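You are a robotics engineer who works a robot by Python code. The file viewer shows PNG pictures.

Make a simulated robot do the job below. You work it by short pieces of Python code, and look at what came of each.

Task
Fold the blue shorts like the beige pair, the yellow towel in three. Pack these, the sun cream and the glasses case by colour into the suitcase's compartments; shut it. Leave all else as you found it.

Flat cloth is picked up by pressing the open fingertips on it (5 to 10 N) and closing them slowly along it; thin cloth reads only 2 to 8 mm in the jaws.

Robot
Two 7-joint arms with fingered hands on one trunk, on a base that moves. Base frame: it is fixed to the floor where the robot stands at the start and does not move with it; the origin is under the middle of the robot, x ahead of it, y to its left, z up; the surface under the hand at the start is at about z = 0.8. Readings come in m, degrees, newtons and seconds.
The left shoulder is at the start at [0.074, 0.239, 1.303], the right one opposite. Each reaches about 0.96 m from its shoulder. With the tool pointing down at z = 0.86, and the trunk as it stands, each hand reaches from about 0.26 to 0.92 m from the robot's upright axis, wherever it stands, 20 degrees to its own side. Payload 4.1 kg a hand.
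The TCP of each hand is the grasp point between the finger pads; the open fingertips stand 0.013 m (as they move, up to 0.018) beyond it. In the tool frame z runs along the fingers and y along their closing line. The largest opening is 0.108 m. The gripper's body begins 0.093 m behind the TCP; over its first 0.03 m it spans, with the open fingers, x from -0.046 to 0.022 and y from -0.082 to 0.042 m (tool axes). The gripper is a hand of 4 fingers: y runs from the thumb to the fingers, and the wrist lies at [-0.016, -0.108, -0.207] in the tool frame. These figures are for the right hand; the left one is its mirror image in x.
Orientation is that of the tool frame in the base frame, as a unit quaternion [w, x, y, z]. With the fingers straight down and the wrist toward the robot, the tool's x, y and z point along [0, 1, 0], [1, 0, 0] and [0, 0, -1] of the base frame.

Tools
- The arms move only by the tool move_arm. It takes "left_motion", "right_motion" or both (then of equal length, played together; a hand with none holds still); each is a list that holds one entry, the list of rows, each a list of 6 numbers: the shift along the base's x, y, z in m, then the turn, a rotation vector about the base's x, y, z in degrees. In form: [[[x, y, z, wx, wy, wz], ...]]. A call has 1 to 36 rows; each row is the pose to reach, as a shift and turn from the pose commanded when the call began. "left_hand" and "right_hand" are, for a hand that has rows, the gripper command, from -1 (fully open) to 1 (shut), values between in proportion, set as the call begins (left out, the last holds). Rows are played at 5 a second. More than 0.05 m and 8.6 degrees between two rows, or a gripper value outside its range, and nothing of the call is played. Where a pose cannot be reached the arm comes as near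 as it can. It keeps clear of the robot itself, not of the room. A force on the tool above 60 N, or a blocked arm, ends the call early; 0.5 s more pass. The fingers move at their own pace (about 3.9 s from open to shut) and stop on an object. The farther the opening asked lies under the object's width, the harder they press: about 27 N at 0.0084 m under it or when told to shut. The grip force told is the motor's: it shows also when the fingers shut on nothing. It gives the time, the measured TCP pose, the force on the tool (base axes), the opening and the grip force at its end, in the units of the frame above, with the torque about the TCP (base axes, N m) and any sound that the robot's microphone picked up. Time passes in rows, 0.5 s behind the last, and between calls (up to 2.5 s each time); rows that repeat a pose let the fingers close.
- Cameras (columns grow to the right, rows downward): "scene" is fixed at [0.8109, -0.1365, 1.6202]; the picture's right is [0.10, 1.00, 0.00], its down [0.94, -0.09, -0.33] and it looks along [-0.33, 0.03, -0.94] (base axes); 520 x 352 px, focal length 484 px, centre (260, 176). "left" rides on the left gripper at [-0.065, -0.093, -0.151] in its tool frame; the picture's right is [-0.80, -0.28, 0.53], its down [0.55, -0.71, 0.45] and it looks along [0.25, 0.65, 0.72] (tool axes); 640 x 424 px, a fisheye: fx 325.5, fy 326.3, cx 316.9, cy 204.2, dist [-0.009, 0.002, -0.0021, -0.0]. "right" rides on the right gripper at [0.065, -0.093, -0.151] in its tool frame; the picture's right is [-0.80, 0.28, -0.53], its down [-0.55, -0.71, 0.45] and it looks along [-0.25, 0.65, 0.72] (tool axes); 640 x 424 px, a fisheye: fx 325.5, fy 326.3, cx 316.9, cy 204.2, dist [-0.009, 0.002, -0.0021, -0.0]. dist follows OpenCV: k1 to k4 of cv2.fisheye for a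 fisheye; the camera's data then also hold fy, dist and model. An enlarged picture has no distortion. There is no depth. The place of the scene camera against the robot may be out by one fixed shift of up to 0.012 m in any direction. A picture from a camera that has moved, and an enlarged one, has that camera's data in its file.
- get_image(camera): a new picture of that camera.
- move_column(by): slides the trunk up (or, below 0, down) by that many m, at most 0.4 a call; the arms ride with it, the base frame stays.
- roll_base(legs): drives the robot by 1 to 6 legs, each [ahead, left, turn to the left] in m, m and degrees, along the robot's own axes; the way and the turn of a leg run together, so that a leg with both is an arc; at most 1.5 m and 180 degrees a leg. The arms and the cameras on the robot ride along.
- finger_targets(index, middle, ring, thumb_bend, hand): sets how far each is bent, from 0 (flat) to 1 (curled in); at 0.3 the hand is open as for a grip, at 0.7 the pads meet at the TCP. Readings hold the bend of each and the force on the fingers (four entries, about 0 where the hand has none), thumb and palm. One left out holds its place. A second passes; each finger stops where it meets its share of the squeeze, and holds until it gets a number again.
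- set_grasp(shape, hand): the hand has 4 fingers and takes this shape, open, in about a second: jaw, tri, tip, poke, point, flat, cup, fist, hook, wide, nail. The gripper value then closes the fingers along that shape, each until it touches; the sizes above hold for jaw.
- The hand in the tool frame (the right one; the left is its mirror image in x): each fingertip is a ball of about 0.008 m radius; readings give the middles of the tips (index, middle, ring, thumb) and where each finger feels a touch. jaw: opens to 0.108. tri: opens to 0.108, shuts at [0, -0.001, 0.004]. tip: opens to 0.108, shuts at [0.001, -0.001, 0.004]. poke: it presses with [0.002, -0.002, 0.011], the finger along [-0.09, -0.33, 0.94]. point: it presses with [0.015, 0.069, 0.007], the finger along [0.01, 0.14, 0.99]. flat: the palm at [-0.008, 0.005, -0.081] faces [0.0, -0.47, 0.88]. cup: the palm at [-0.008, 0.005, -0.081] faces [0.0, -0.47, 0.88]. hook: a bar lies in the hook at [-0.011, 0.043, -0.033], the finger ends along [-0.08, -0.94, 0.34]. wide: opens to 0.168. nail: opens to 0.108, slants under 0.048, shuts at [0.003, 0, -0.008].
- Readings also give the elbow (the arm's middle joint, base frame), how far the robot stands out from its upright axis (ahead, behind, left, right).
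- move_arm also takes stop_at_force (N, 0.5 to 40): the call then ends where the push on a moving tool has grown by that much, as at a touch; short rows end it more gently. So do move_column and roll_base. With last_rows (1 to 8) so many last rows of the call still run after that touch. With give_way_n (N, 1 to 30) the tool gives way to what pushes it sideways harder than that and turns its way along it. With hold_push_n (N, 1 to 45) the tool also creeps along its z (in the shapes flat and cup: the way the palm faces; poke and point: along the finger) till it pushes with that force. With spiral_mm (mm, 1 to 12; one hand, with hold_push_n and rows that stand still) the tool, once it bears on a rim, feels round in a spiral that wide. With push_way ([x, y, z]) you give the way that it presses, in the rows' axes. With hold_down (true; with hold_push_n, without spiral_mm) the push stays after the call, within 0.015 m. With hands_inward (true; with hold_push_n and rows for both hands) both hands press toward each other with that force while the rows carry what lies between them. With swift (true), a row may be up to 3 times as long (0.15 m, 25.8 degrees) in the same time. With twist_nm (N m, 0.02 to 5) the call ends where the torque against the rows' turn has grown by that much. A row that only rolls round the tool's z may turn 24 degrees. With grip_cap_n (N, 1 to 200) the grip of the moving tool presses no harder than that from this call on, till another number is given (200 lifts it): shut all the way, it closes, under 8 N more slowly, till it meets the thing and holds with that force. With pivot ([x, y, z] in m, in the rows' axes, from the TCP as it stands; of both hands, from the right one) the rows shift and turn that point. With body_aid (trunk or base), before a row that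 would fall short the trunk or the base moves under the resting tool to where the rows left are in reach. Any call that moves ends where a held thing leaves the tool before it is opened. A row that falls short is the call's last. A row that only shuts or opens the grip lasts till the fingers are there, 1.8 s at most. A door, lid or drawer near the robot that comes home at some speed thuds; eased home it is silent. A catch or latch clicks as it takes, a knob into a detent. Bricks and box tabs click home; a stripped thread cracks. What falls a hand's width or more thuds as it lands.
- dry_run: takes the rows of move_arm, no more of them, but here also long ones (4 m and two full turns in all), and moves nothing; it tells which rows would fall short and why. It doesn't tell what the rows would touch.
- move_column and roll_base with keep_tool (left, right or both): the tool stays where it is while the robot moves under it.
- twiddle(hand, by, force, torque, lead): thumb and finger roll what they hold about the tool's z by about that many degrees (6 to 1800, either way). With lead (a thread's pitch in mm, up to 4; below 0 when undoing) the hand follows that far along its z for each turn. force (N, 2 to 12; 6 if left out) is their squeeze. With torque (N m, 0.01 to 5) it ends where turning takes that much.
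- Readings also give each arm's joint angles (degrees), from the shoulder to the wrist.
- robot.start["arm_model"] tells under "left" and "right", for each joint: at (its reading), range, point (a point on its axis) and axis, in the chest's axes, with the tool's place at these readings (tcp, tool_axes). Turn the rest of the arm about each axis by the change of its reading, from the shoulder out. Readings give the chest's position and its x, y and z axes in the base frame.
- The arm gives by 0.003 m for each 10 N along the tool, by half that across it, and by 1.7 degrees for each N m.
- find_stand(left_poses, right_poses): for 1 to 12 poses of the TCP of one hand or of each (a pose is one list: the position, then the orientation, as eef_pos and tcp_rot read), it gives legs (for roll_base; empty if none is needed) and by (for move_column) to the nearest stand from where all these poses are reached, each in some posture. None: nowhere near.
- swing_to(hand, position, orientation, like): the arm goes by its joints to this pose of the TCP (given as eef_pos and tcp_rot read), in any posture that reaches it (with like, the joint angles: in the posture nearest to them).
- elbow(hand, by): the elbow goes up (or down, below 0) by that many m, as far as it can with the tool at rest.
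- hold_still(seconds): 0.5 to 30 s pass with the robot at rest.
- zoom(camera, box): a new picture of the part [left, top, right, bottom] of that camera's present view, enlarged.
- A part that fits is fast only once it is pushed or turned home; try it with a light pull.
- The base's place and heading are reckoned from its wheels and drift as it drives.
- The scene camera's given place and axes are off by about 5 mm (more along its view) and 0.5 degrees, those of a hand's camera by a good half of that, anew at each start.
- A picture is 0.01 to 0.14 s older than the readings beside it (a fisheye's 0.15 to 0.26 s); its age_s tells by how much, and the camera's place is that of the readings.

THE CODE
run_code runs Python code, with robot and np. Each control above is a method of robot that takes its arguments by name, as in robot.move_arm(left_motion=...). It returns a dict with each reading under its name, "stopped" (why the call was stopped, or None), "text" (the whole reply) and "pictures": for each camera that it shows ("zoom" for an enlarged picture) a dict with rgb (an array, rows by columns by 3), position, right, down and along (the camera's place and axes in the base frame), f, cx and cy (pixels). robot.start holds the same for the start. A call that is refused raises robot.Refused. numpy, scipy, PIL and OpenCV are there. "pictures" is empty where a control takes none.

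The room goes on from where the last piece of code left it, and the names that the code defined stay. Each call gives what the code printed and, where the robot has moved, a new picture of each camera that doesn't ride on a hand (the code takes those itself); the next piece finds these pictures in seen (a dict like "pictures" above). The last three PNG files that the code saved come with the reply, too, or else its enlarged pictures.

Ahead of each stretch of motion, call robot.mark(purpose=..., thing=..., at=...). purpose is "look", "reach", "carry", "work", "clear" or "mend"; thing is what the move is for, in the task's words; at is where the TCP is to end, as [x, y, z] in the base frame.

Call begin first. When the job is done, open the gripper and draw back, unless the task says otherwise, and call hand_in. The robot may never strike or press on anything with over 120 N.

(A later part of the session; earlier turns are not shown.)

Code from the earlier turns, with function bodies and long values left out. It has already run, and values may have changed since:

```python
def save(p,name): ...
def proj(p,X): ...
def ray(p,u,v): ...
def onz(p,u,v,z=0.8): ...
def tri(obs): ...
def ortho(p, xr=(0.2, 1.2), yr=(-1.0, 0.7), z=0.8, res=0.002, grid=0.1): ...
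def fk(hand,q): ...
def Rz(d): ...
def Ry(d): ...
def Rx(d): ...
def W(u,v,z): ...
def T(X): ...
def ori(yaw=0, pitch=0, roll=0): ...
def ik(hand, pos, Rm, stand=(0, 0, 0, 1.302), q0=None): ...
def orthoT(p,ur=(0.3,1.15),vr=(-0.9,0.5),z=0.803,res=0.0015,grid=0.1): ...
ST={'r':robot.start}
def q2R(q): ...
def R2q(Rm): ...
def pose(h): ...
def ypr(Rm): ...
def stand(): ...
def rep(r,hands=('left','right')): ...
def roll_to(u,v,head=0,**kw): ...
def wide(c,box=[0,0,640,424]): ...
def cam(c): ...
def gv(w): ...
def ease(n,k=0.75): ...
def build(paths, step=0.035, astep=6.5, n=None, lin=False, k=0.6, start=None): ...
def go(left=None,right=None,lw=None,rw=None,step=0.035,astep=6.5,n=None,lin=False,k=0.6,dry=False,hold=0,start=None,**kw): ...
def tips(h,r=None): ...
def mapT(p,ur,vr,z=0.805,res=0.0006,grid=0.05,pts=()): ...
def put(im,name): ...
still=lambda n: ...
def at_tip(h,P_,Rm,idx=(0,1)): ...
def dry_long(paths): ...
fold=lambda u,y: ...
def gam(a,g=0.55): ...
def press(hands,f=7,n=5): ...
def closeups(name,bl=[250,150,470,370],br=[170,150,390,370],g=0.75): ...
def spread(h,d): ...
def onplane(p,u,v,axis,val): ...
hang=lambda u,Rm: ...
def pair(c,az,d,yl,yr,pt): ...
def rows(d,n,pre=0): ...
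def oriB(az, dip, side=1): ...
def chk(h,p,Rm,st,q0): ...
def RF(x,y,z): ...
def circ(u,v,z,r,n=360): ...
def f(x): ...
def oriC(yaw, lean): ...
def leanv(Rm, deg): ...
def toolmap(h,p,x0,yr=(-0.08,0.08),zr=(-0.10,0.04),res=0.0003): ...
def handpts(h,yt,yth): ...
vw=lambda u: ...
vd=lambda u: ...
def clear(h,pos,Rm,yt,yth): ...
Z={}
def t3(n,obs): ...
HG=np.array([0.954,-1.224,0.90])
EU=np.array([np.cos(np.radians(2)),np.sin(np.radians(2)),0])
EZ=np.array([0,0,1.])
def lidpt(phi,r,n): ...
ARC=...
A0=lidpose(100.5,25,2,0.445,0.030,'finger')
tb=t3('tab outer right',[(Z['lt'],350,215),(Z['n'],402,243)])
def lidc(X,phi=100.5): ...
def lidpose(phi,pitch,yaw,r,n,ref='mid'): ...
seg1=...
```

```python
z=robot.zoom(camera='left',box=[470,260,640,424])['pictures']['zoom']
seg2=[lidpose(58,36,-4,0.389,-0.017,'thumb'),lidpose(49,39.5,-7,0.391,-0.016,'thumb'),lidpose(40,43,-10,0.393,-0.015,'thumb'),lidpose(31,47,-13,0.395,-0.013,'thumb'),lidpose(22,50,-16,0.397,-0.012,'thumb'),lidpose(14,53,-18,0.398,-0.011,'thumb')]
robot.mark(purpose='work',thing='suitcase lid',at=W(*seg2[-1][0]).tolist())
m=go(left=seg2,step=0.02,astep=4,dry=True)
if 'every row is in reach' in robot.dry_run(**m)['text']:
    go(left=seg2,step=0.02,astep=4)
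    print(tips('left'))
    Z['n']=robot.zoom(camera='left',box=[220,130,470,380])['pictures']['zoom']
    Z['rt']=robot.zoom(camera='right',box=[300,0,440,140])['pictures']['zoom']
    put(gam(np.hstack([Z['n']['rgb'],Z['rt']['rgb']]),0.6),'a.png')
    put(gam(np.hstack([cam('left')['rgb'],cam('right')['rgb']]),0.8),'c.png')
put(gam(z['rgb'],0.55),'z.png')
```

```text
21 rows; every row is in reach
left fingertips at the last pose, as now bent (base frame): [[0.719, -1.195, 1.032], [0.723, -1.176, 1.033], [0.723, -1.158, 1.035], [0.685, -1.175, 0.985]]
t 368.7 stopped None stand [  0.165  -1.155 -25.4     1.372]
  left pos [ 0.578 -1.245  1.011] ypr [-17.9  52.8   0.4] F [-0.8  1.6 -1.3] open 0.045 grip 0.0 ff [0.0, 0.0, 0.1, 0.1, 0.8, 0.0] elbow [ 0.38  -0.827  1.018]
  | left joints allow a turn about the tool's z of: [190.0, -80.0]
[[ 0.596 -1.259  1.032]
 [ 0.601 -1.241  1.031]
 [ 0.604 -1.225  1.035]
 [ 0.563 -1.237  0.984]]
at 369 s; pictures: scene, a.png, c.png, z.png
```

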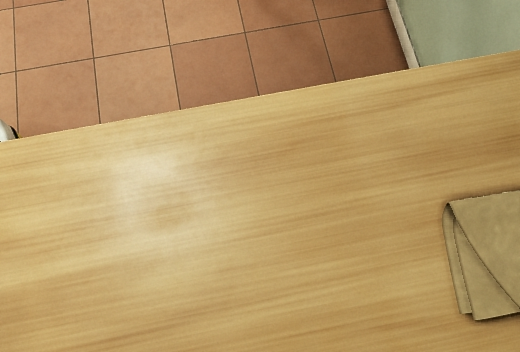

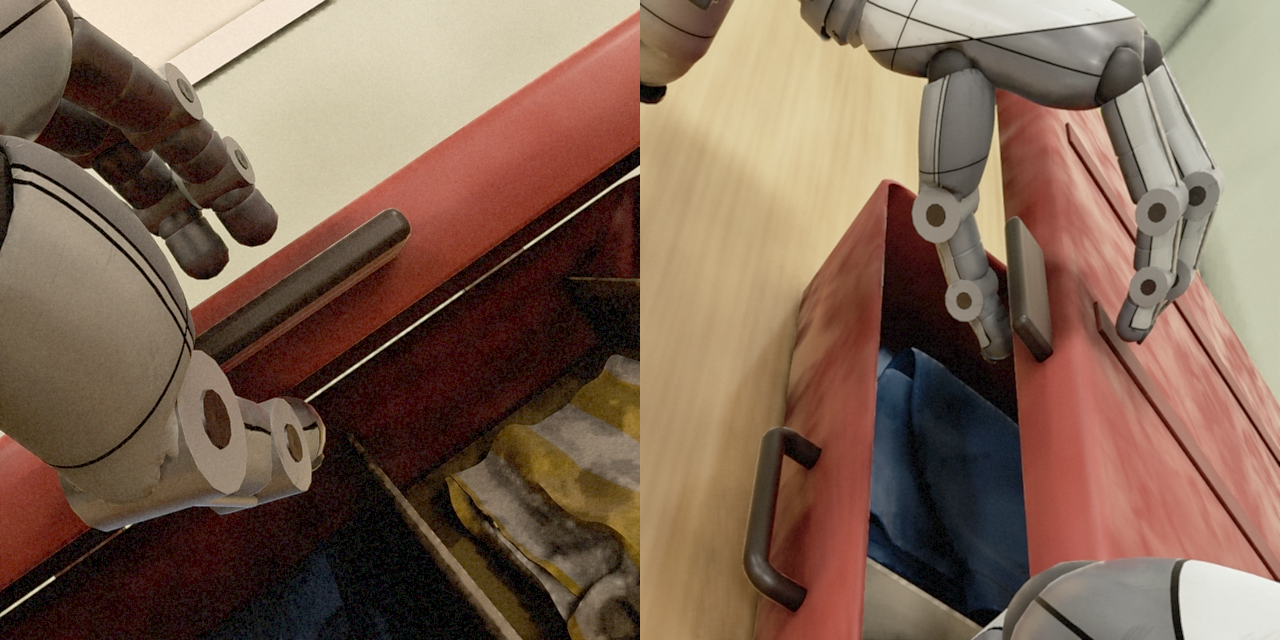

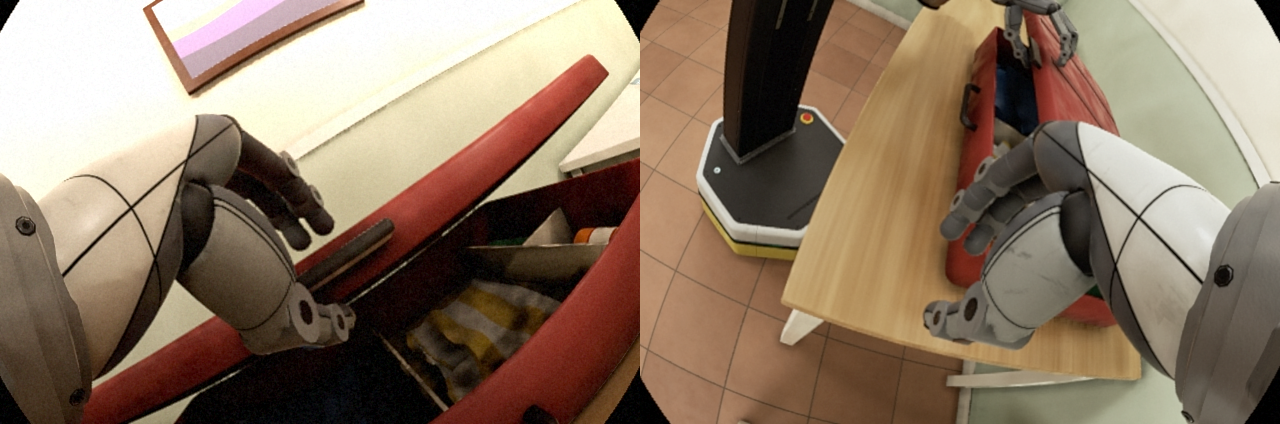

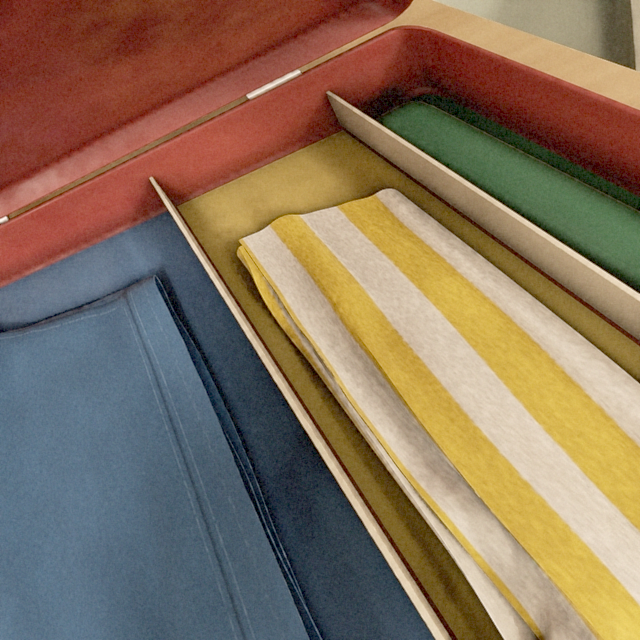

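```python
tb=t3('tab outer right',[(Z['n'],396,222),(Z['rt'],381,326)])
tr=t3('tab root right',[(Z['n'],400,240),(Z['rt'],402,357)])
for X in (tb,tr,tips('left')[3]):
    d=X-HG; print(np.hypot(d@EU,d[2]).round(4),np.degrees(np.arctan2(d[2],-d@EU)).round(2))
print('tab by v plane',onplane(Z['n'],396,222,1,-1.278),onplane(Z['n'],400,240,1,-1.278))
print('thumb tip seen by right',onplane(Z['rt'],357,345,1,-1.237), tips('left')[3])
print('front rim',[T(onz(Z['rt'],*px,0.90)).round(3) for px in [(242,260),(235,400),(228,520)]])
print('handle',[onplane(Z['rt'],*px,0,0.52).round(3) for px in [(132,440),(118,570)]])
```

```text
tab outer right [ 0.551 -1.286  1.014] [0.002 0.002]
tab root right [ 0.566 -1.288  1.009] [0.003 0.003]
0.4206 15.65
0.4044 15.58
0.3997 12.1
tab by v plane [ 0.509 -1.278  1.015] [ 0.515 -1.278  1.012]
thumb tip seen by right [ 0.567 -1.237  0.985] [ 0.563 -1.237  0.984]
front rim [array([ 0.55 , -1.023,  0.9  ]), array([ 0.557, -1.177,  0.9  ]), array([ 0.562, -1.281,  0.9  ])]
handle [array([ 0.52, -1.2 ,  0.86]), array([ 0.52 , -1.329,  0.876])]
at 369 s; pictures: none, as the robot has not moved
```

```python
seg3=[lidpose(12.5,53.5,-18,0.405,-0.008,'thumb'),lidpose(10,54,-18,0.415,0.002,'thumb'),lidpose(6,55,-18,0.417,0.007,'thumb'),lidpose(1.5,56,-18,0.417,0.007,'thumb')]
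robot.mark(purpose='work',thing='suitcase lid',at=W(*lidpose(0,56,-18,0.417,-0.01,'thumb')[0]).tolist())
go(left=seg3,step=0.008,astep=4)
a=robot.zoom(camera='right',box=[300,30,420,150])['pictures']['zoom']
go(left=[lidpose(0,56,-18,0.4175,-0.016,'thumb')],step=0.004,k=0.2,stop_at_force=7)
print(tips('left'))
Z['n']=robot.zoom(camera='left',box=[220,130,470,380])['pictures']['zoom']
Z['rt']=robot.zoom(camera='right',box=[300,30,420,150])['pictures']['zoom']
put(gam(np.hstack([a['rgb'],Z['rt']['rgb']]),0.7),'a.png'); put(gam(Z['n']['rgb'],0.6),'b.png')
put(gam(np.hstack([cam('left')['rgb'],cam('right')['rgb']]),0.8),'c.png')
```

```text
t 371.1 stopped None stand [  0.165  -1.155 -25.4     1.371]
  left pos [ 0.55  -1.246  0.945] ypr [-18.   55.8   0.1] F [-0.1  1.6 -2. ] open 0.0439 grip 0.1 ff [0.0, 0.1, 0.0, 0.0, 1.0, 0.0] elbow [ 0.366 -0.829  1.014]
  | left joints allow a turn about the tool's z of: [280.0, -90.0]
t 373.6 stopped None stand [  0.165  -1.155 -25.4     1.371]
  left pos [ 0.548 -1.245  0.913] ypr [-17.9  56.6   0. ] F [-0.6  2.1  4.4] open 0.0461 grip 0.0 ff [2.2, 3.0, 0.4, 0.1, 0.1, 0.0] elbow [ 0.365 -0.835  1.012]
  | left joints allow a turn about the tool's z of: [290.0, -100.0]
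[[ 0.565 -1.26   0.937]
 [ 0.571 -1.242  0.937]
 [ 0.572 -1.224  0.938]
 [ 0.536 -1.238  0.886]]
at 374 s; pictures: scene, a.png, b.png, c.png
```

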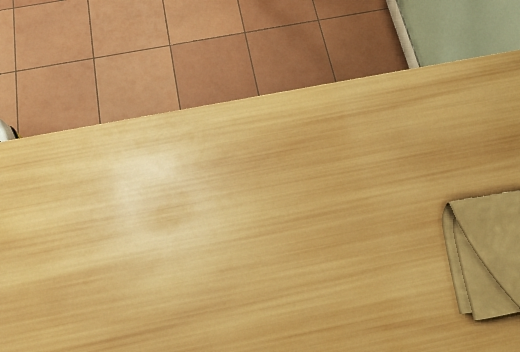

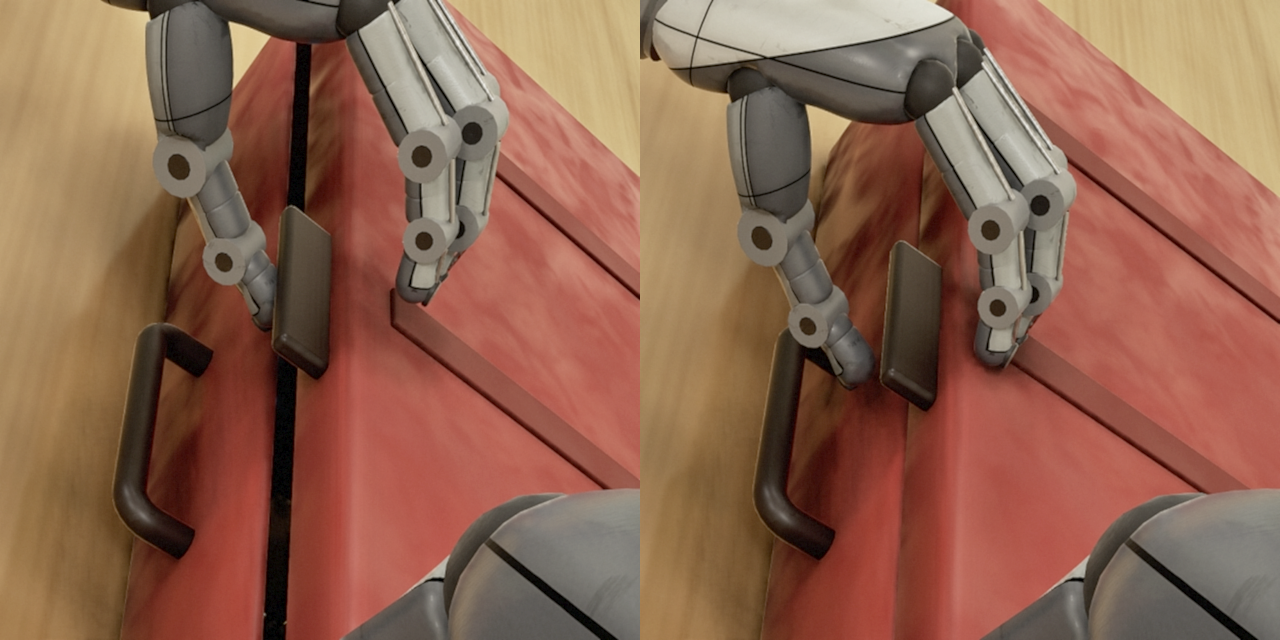

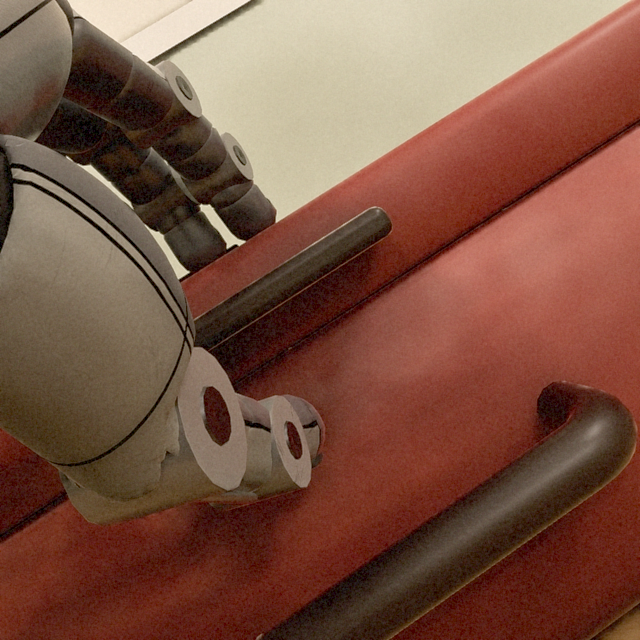

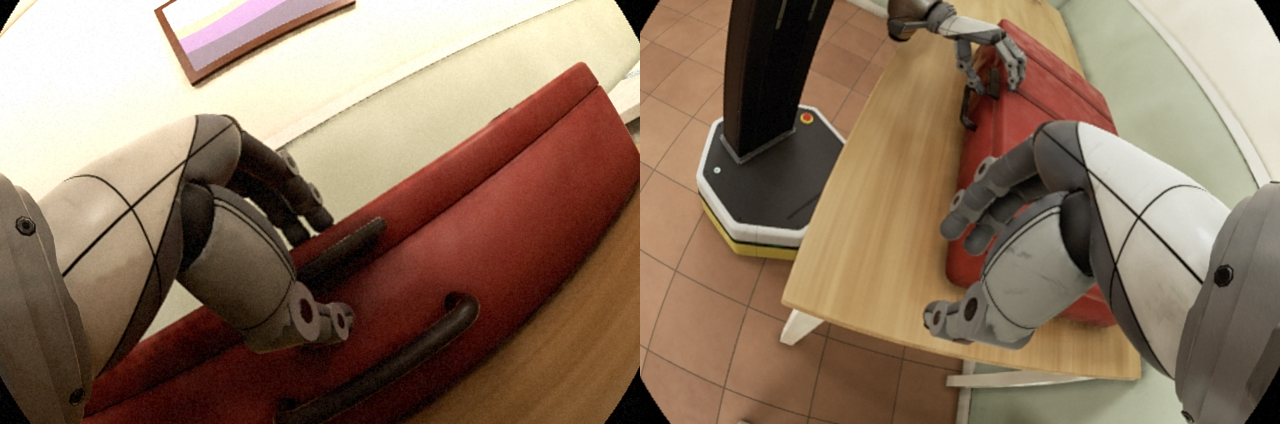

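```python
robot.mark(purpose='clear',thing='suitcase lid',at=W(0.47,-1.12,1.05).tolist())
R0=ori(-18,56,0)
w1=[((0.544,-1.244,0.921),R0),((0.51,-1.232,0.927),ori(-20,55,0)),((0.49,-1.215,0.955),ori(-22,50,0))]
w2=[((0.485,-1.17,1.02),ori(-28,38,0)),((0.49,-1.12,1.06),ori(-32,28,0))]
m=go(left=w1+w2,dry=True,step=0.015)
if 'every row is in reach' in robot.dry_run(**m)['text']:
    go(left=w1,step=0.014)
    go(left=w2,right=[((0.445,-1.675,1.04),oriB(165,90)),((0.42,-1.68,1.055),oriB(158,90))],lw=0.108,rw=0.108,step=0.014,astep=3)
    put(gam(np.hstack([cam('left')['rgb'],cam('right')['rgb']]),0.8),'c.png')
    z=robot.zoom(camera='left',box=[320,0,640,320])['pictures']['zoom']; z2=robot.zoom(camera='right',box=[260,0,560,300])['pictures']['zoom']
    put(gam(np.hstack([z['rgb'],z2['rgb']]),0.7),'a.png')
```

```text
29 rows; every row is in reach
left fingertips at the last pose, as now bent (base frame): [[0.597, -1.082, 1.087], [0.61, -1.068, 1.09], [0.619, -1.052, 1.091], [0.605, -1.06, 1.029]]
t 376.6 stopped stopped in row 9 (left hand): the arm was blocked (forearm on something outside); the commanded pose is now the measured one stand [  0.165  -1.155 -25.4     1.371]
  left pos [ 0.529 -1.241  0.937] ypr [-5.7 16.3 -2.5] F [-0.2  0.  -3.7] open 0.0443 grip 0.0 ff [0.0, 0.1, 0.0, 0.0, 1.2, 0.0] elbow [ 0.391 -0.83   1.017]
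  | left joints allow a turn about the tool's z of: [190.0, -80.0]
  | the left forearm leant on something, up to 42 N
  | hardest press of base, trunk or arm so far: 42 N
  | stops so far: 1
  | stopped in row 9 (left hand): the arm was blocked (forearm on something outside); the commanded pose is now the measured one
t 381.2 stopped None stand [  0.165  -1.155 -25.4     1.371]
  left pos [ 0.49  -1.121  1.06 ] ypr [-32.1  27.9  -0. ] F [-0.  -0.2 -2.3] open 0.1058 grip 0.1 ff [0.0, 0.1, 0.0, 0.1, 0.0, 0.0] elbow [ 0.491 -0.688  1.161]
  right pos [ 0.421 -1.68   1.055] ypr [ 78.4 -54.7  14.8] F [-0.3  0.9  0.8] open 0.1051 grip 0.0 ff [0.0, 0.1, 0.0, 0.0, 0.0, 0.1] elbow [ 0.117 -1.78   1.452]
  | left joints allow a turn about the tool's z of: [100.0, -80.0]
  | right joints allow a turn about the tool's z of: [50.0, -290.0]
  | the left forearm leant on something, up to 11 N
  | hardest press of base, trunk or arm so far: 42 N
  | stops so far: 1
at 381 s; hardest press of base, trunk or arm so far: 42 N; pictures: scene, c.png, a.png
```

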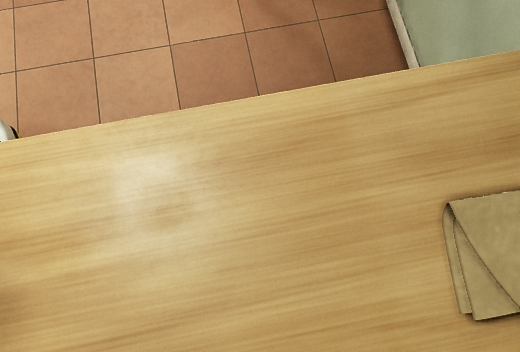

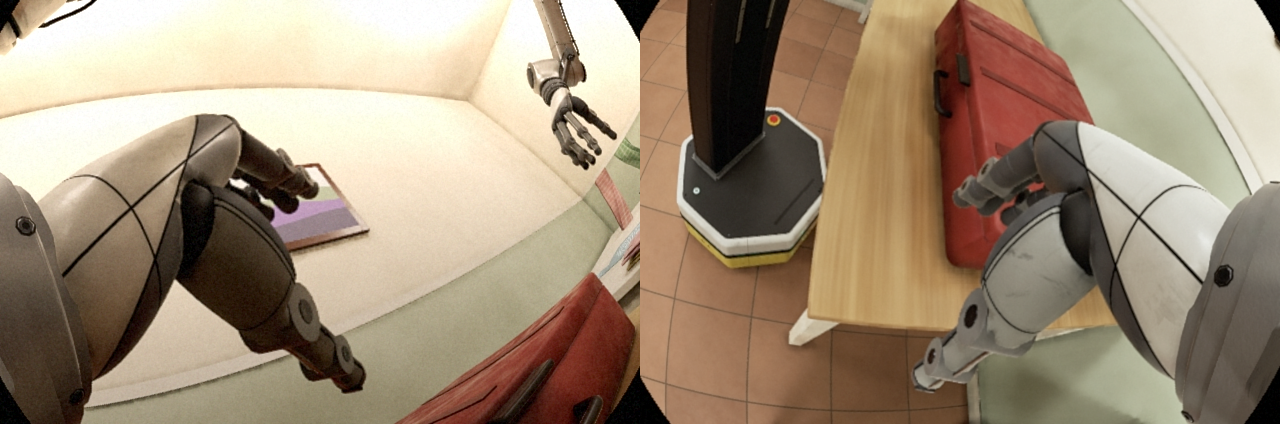

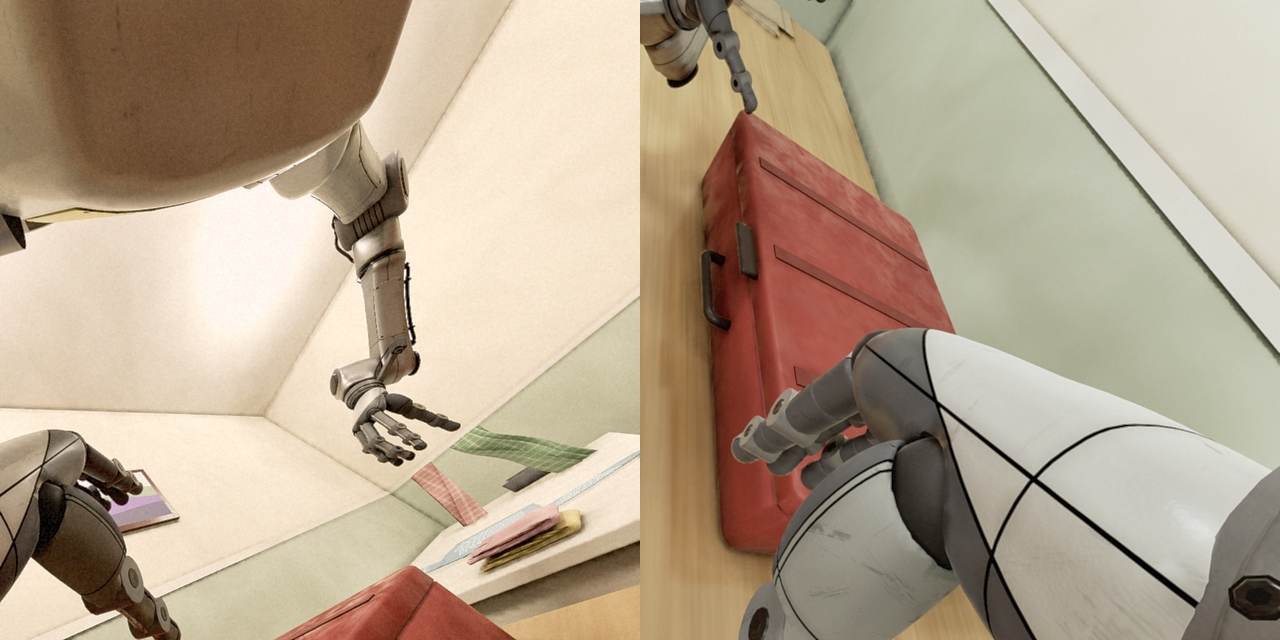

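```python
R0=np.array([[0,1,0],[1,0,0],[0,0,-1.]])
for h in ('left','right'): print(h,pose(h)[0],ypr(pose(h)[1]).round(1),tips(h).round(3).tolist())
print(ST['r']['text'][-600:])
z=robot.zoom(camera='right',box=[280,20,380,130])['pictures']['zoom']; z2=robot.zoom(camera='left',box=[470,254,640,424])['pictures']['zoom']
put(gam(np.hstack([z['rgb'],z2['rgb']]),0.65),'a.png')
pr=wide('right')
put(gam(mapT(pr,(0.45,1.02),(-1.62,-0.84),z=0.925,res=0.0008),0.7),'m.png')
```

```text
left [ 0.49  -1.121  1.06 ] [-48.2  82.7   8.3] [[0.486, -1.141, 1.119], [0.5, -1.13, 1.121], [0.51, -1.114, 1.125], [0.499, -1.106, 1.001]]
right [ 0.421 -1.68   1.055] [68.1 -0.   0. ] [[0.435, -1.625, 1.05], [0.453, -1.626, 1.05], [0.47, -1.632, 1.055], [0.405, -1.739, 1.053]]
ght_joint angles: [77.9, 89.8, -115.8, 102.5, -31.9, 45.8, 71.7]
right_elbow: [0.293, -1.76, 1.452]
left joints allow a turn about the tool's z of: [100.0, -80.0]
right joints allow a turn about the tool's z of: [50.0, -290.0]
the left forearm leant on something, up to 11 N
trunk travel left (down, up): [-0.878, 0.062]
robot x, y, heading: [0.2785, -1.133, -19.7]
stands out: [0.53, 0.29, 0.63, 0.66]
chest position: [0.2791, -1.1317, 1.3713]
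chest axes: [[0.9421, -0.3353, -0.0022], [0.3353, 0.9421, 0.0005], [0.0019, -0.0012, 1.0]]
hardest press of base, trunk or arm so far: 42 N
stops so far: 1
at 381 s; hardest press of base, trunk or arm so far: 42 N; pictures: a.png, m.png
```

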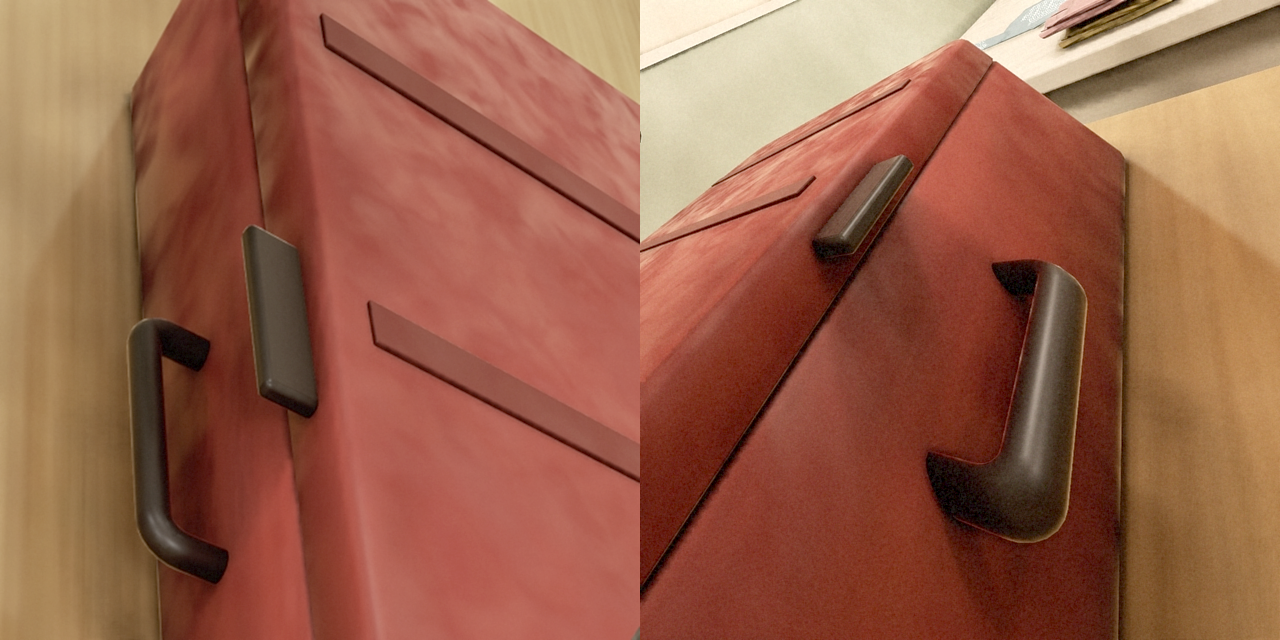

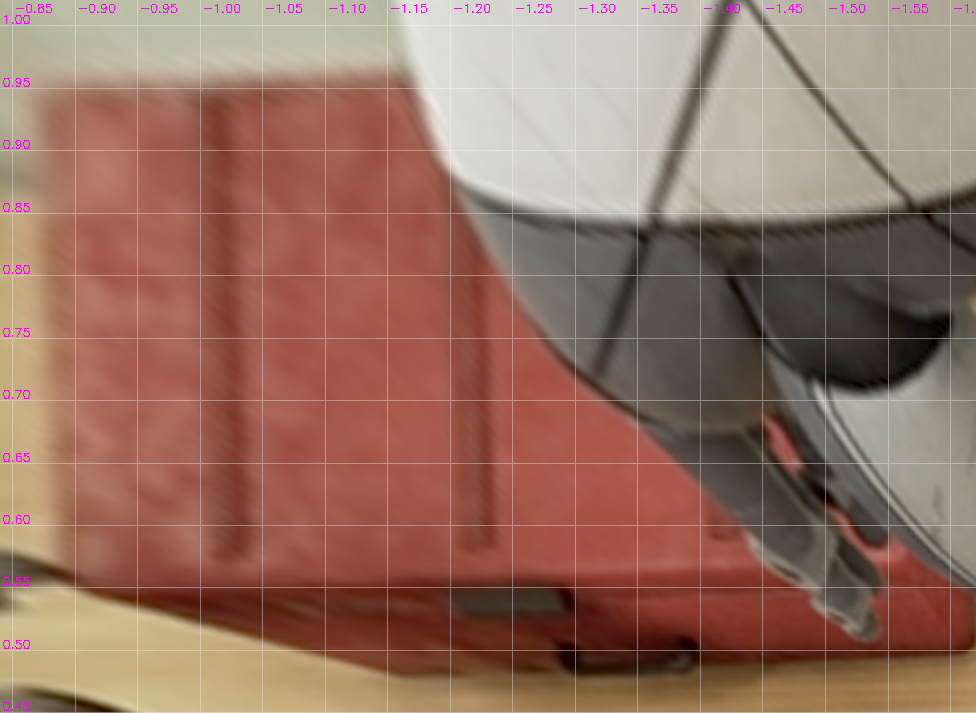

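Request:
hand_in()

```text
Handed in.
```

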